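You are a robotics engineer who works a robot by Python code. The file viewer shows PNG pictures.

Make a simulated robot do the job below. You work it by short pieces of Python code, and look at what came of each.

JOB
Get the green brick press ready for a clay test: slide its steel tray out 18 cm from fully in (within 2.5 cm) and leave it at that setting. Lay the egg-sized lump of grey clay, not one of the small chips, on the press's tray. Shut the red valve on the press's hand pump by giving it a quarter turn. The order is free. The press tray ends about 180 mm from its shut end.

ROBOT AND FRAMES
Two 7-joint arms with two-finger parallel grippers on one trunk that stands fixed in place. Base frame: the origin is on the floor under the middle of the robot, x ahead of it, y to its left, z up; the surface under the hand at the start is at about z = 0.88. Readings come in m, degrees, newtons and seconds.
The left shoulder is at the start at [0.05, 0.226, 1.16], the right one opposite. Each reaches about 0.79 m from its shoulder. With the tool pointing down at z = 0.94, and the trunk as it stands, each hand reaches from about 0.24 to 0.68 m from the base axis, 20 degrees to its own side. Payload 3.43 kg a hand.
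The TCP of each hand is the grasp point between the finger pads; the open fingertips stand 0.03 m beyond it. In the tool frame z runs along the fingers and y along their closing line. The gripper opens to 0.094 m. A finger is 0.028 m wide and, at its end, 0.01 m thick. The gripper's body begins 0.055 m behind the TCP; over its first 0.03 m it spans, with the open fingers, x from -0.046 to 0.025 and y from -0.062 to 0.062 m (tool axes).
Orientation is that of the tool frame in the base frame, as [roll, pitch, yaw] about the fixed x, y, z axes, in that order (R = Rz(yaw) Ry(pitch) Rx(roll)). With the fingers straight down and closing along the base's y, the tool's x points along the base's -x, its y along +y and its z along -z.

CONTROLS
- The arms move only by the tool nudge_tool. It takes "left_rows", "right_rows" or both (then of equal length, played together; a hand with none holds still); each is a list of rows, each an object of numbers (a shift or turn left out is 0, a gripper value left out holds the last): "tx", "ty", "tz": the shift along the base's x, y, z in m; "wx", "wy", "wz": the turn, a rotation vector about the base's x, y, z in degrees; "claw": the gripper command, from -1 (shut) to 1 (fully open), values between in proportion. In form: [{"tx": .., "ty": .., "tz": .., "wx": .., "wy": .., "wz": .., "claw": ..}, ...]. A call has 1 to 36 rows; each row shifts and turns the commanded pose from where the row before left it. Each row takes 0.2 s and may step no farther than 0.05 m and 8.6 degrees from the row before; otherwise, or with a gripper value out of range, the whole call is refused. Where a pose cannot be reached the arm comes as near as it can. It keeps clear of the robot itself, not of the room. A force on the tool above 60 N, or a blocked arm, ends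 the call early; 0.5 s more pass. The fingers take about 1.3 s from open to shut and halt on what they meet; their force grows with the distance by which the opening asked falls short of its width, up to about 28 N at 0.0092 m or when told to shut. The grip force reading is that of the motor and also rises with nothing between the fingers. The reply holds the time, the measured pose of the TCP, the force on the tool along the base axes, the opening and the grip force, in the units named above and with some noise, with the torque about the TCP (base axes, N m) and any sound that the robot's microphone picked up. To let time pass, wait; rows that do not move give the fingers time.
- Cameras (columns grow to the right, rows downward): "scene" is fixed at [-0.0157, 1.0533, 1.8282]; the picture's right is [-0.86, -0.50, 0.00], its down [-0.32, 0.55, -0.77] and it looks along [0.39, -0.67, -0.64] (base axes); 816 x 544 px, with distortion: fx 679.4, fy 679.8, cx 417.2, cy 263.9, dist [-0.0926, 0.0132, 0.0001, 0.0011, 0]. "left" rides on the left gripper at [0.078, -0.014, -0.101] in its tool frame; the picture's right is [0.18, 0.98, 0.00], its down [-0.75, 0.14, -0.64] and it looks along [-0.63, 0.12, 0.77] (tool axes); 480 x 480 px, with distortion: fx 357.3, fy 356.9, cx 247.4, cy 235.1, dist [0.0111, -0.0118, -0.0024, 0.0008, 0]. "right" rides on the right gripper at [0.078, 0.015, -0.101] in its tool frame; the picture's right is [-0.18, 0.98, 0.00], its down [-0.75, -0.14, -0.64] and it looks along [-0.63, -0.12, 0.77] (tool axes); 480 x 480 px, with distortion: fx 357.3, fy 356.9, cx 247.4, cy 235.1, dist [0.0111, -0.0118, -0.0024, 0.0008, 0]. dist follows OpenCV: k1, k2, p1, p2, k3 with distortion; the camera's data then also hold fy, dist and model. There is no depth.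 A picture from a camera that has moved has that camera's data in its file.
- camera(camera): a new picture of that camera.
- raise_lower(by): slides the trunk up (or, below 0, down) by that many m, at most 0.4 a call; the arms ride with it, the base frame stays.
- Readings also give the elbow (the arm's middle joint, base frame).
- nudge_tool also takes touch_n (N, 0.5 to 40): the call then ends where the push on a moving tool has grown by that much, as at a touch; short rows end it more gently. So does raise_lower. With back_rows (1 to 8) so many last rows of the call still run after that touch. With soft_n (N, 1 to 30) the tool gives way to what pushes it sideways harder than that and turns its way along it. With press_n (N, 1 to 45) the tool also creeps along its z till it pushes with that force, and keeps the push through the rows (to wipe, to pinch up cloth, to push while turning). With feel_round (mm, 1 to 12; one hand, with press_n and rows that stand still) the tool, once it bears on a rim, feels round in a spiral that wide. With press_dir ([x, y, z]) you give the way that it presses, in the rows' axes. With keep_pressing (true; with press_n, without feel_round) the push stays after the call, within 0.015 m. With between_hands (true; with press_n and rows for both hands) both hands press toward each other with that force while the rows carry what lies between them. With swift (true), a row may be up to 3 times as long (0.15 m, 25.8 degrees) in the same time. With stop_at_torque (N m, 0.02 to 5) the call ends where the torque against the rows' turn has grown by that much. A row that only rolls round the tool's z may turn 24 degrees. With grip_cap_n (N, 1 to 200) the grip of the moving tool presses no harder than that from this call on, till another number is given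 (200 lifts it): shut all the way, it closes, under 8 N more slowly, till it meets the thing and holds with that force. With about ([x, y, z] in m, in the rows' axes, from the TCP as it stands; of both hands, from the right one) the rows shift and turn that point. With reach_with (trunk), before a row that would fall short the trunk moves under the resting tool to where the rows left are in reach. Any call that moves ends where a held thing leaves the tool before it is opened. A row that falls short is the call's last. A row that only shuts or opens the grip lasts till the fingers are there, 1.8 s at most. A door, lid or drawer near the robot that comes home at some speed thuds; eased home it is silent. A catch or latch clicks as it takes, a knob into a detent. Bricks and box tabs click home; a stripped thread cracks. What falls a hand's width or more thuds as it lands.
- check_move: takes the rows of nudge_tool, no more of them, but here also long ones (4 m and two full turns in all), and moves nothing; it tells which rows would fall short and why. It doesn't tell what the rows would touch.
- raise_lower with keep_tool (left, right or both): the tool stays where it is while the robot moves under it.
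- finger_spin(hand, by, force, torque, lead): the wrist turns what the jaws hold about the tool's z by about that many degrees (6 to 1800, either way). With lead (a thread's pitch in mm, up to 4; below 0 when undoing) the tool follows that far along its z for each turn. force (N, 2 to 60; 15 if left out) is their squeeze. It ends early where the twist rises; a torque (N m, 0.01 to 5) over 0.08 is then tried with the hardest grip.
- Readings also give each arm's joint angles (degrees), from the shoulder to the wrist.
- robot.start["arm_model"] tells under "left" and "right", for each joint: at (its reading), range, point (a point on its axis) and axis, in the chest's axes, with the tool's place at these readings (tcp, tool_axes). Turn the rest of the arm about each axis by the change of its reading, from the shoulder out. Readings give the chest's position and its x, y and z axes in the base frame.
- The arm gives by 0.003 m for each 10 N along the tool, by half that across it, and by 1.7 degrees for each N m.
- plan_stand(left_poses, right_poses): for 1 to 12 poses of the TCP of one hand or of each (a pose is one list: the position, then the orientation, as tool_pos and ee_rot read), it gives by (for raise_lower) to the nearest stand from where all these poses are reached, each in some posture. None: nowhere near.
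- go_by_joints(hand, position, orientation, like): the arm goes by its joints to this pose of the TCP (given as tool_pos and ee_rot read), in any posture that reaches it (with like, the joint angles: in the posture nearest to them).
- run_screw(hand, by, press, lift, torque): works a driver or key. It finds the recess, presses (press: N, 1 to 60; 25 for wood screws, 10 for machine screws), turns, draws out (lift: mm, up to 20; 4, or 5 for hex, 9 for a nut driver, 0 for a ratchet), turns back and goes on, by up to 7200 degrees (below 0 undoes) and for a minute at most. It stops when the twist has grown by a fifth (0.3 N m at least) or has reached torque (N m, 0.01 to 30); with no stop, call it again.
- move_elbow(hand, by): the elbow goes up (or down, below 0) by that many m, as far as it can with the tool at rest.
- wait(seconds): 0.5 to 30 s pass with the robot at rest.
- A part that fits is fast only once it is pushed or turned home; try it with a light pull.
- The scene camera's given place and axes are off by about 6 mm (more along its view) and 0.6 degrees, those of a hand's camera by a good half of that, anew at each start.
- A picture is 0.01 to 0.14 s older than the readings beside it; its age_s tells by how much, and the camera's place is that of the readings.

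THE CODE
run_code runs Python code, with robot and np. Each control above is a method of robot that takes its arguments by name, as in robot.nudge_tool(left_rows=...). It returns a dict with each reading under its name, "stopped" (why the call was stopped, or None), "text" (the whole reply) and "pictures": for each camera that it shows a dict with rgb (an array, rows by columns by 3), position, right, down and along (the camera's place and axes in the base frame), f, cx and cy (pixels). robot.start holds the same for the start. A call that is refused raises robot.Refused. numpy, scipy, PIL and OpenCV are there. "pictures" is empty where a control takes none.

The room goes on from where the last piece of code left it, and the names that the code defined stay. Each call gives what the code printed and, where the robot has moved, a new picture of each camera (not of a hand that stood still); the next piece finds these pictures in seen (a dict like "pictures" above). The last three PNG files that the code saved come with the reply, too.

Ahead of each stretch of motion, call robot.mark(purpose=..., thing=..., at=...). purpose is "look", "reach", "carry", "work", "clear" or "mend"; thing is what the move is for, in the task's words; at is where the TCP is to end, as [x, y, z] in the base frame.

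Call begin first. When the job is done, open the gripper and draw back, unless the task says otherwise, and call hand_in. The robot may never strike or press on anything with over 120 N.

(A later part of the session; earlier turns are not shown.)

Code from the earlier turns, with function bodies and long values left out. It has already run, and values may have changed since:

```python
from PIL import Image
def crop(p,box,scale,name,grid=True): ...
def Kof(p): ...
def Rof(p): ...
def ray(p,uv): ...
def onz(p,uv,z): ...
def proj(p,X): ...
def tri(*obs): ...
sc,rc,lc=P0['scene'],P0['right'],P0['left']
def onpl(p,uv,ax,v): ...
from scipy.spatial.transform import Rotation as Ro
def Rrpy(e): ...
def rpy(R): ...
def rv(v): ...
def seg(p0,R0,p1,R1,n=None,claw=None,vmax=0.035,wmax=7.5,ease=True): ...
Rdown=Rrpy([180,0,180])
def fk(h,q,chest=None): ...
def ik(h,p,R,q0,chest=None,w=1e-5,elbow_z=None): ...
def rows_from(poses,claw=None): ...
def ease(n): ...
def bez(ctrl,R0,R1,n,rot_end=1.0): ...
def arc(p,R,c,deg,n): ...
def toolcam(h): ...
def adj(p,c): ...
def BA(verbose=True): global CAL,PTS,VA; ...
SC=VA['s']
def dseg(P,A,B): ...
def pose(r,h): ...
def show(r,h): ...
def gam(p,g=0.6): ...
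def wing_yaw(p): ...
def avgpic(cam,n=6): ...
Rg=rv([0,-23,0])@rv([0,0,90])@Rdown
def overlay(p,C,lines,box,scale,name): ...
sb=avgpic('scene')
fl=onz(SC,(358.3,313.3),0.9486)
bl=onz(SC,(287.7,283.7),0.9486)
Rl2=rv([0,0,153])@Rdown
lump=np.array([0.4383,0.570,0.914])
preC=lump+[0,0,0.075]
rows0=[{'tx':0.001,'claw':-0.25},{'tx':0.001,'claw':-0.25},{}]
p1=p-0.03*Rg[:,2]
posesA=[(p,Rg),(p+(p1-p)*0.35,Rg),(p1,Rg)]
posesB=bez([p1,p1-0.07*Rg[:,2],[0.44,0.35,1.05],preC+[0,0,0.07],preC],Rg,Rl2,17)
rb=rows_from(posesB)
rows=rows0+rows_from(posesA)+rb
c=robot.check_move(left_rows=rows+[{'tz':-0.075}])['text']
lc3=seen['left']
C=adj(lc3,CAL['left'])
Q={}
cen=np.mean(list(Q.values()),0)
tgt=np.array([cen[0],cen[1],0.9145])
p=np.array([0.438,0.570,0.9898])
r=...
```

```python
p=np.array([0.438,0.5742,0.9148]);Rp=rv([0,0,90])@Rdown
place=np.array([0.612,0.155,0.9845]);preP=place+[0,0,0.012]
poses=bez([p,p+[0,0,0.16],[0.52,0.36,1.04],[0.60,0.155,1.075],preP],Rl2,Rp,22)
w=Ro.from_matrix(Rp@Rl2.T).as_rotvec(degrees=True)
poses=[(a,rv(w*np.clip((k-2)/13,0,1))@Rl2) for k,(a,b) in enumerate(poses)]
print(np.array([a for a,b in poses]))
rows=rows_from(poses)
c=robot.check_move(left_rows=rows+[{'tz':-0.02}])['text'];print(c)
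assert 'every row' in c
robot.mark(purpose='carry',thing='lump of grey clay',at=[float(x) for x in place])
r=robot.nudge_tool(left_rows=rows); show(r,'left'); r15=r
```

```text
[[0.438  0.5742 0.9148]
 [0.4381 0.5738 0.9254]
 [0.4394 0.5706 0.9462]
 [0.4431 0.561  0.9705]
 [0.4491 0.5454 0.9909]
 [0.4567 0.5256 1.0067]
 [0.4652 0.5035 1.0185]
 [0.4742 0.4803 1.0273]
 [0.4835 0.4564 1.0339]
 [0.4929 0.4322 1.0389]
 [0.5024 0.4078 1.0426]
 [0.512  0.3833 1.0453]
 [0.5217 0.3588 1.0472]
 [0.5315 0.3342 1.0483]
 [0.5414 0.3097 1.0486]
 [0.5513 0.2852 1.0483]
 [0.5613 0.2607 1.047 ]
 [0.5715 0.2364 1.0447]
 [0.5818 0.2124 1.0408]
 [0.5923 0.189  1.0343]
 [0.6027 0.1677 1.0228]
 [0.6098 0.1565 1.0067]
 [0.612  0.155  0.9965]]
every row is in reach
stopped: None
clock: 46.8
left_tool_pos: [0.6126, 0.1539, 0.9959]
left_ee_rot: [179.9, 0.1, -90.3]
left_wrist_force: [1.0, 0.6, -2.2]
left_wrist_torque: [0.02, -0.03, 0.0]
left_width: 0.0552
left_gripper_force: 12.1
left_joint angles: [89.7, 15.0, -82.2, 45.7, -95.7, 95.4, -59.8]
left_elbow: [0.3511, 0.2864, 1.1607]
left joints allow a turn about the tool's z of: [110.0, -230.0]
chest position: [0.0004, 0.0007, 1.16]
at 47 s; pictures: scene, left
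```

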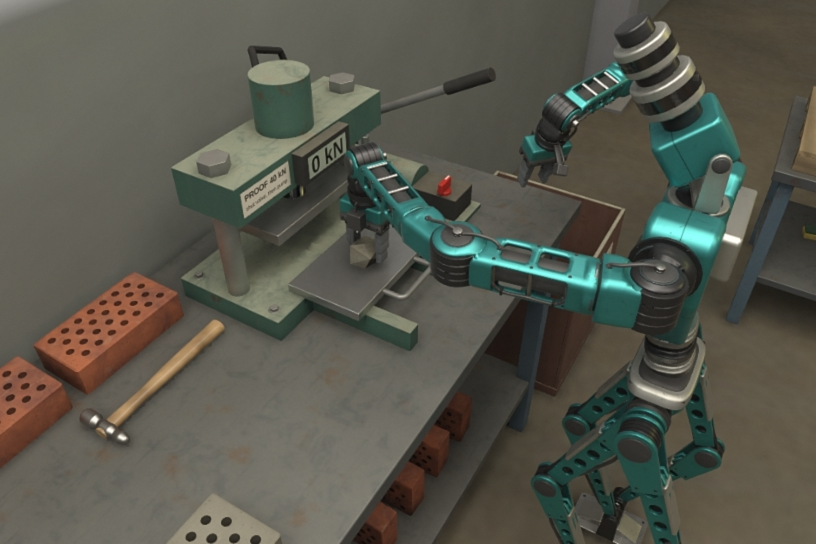

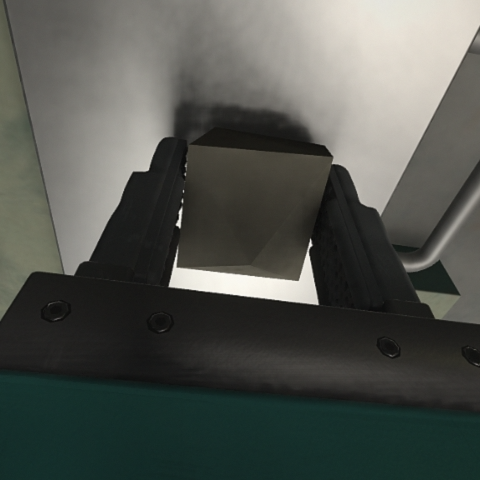

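```python
r=robot.nudge_tool(left_rows=[{'tz':-0.003}]*2+[{'tz':-0.002}]*2+[{'tz':-0.0013}]*5,touch_n=2.5); show(r,'left'); r16=r
```

```text
stopped: stopped in row 6 (left hand): the force on the tool changed by as much as was asked; the commanded pose now lies on the row's line, as far along as the tool got
clock: 48.5
left_tool_pos: [0.6103, 0.1545, 0.9881]
left_ee_rot: [179.8, 0.2, -90.3]
left_wrist_force: [-0.3, -0.1, -1.4]
left_wrist_torque: [0.01, -0.03, 0.03]
left_width: 0.0552
left_gripper_force: 11.8
left_joint angles: [88.9, 15.1, -82.4, 46.1, -96.0, 94.6, -59.6]
left_elbow: [0.3491, 0.2864, 1.1563]
left joints allow a turn about the tool's z of: [110.0, -230.0]
chest position: [0.0004, 0.0007, 1.16]
stopped in row 6 (left hand): the force on the tool changed by as much as was asked; the commanded pose now lies on the row's line, as far along as the tool got
at 49 s; pictures: scene, left
```

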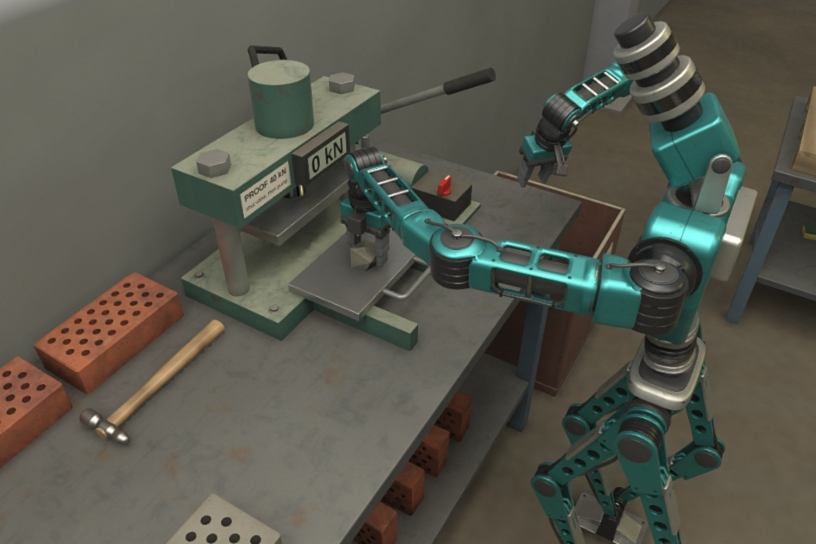

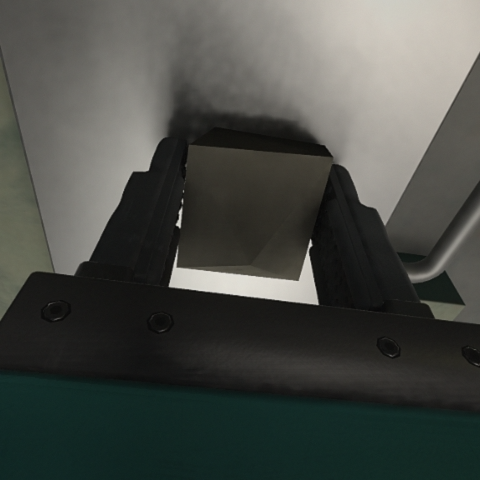

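```python
r=robot.nudge_tool(left_rows=[{'tz':-0.0015}]*2+[{}]*3); show(r,'left'); r17=r
```

```text
stopped: None
clock: 49.7
left_tool_pos: [0.6104, 0.1546, 0.9878]
left_ee_rot: [179.8, 0.2, -90.2]
left_wrist_force: [1.6, -0.4, 3.3]
left_mean force: [0.5, -0.11, 3.8]
left_wrist_torque: [0.0, 0.08, 0.03]
left_width: 0.0552
left_gripper_force: 12.3
left_joint angles: [88.8, 15.0, -82.4, 45.7, -96.0, 94.6, -59.8]
left_elbow: [0.3516, 0.2843, 1.155]
left joints allow a turn about the tool's z of: [110.0, -230.0]
chest position: [0.0001, 0.0006, 1.16]
at 50 s; pictures: scene
```

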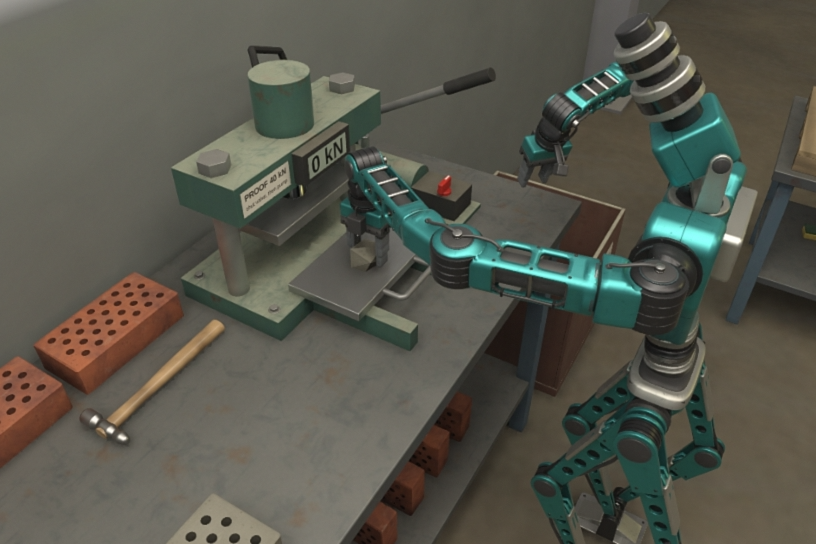

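```python
p=np.array([0.6104,0.1546,0.986]);p1=p+[0,0,0.045];pe=np.array([0.42,0.22,1.08])
poses=[(p,Rp),(p+[0,0,0.008],Rp),(p+[0,0,0.025],Rp)]
tail=bez([p1,p1+[0,0,0.045],[0.53,0.18,1.08],pe],Rp,Rp,10)
poses+= [tail[0]]+tail[2:]
rows=[{'claw':0.85},{},{}]+rows_from(poses)
c=robot.check_move(left_rows=rows)['text'];print(c)
assert 'every row' in c
robot.mark(purpose='clear',thing='lump of grey clay',at=[float(x) for x in pe])
r=robot.nudge_tool(left_rows=rows); show(r,'left'); r18=r
se=avgpic('scene')
crop(se,(270,160,490,340),6,'a.png')
d=np.abs(se['rgb'].astype(int)-sc['rgb'].astype(int)).max(2)
Image.fromarray(np.clip(d*4,0,255).astype(np.uint8)).save('b.png')
```

```text
every row is in reach
stopped: None
clock: 54.0
left_tool_pos: [0.4196, 0.2194, 1.079]
left_ee_rot: [179.9, 0.2, -90.3]
left_wrist_force: [0.1, 0.3, 0.0]
left_wrist_torque: [0.02, 0.02, 0.01]
left_width: 0.0874
left_gripper_force: 0.1
left_joint angles: [100.8, 51.4, -82.8, 107.4, -78.7, 102.9, -32.5]
left_elbow: [0.2488, 0.4503, 1.1989]
left joints allow a turn about the tool's z of: [140.0, -200.0]
chest position: [0.0, -0.0009, 1.1598]
at 54 s; pictures: scene, left, a.png, b.png
```

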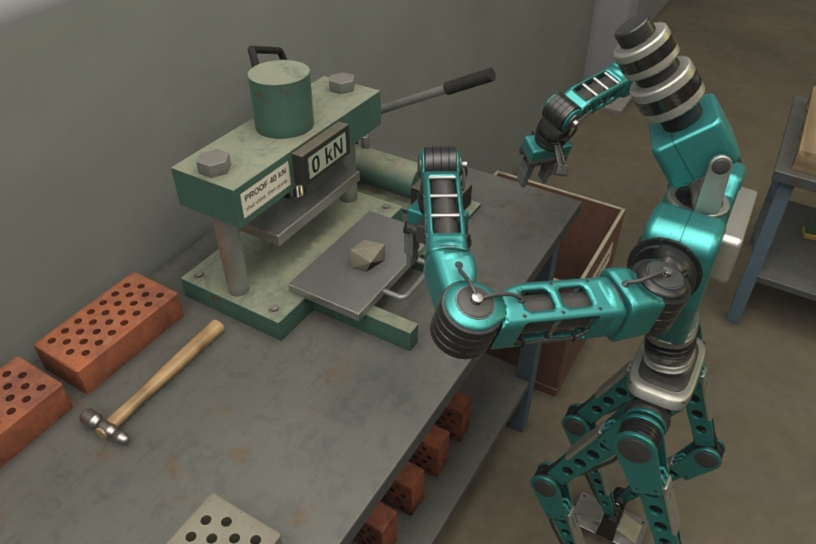

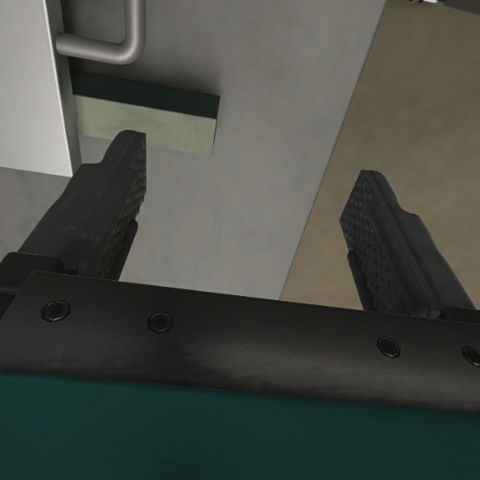

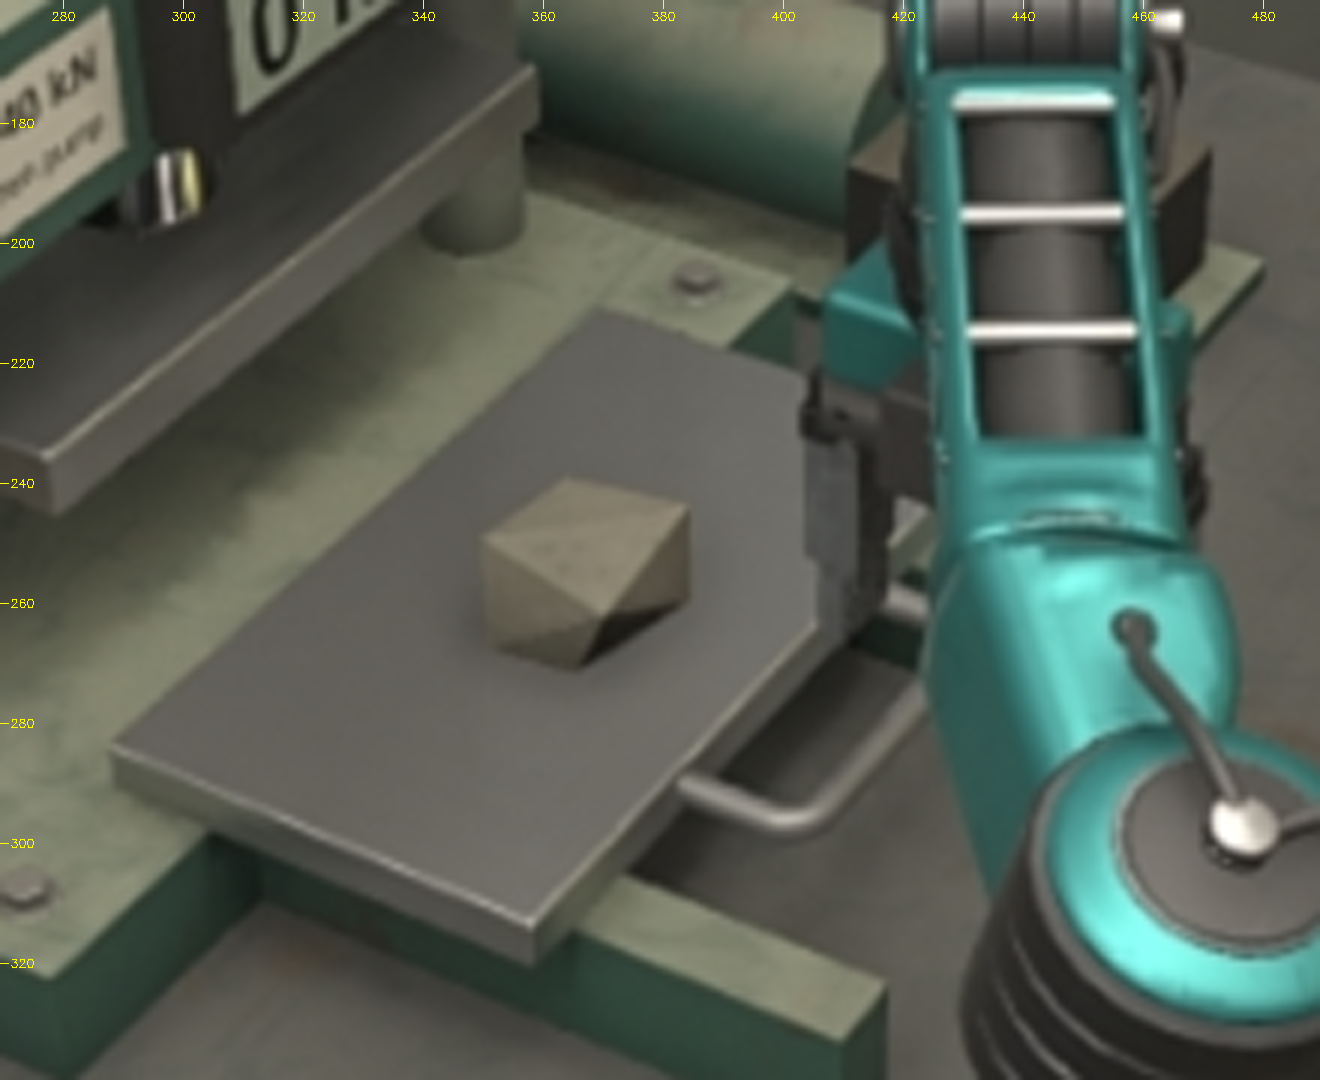

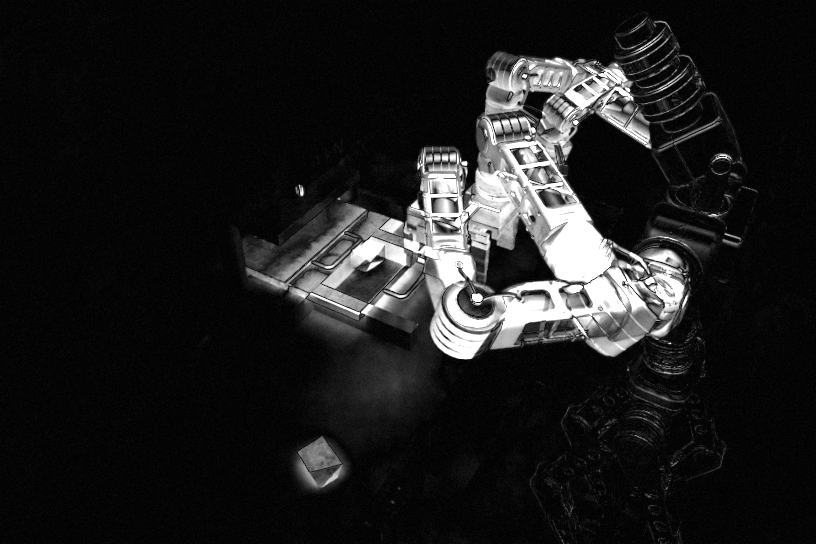

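Request:
hand_in()

```text
Handed in.
```

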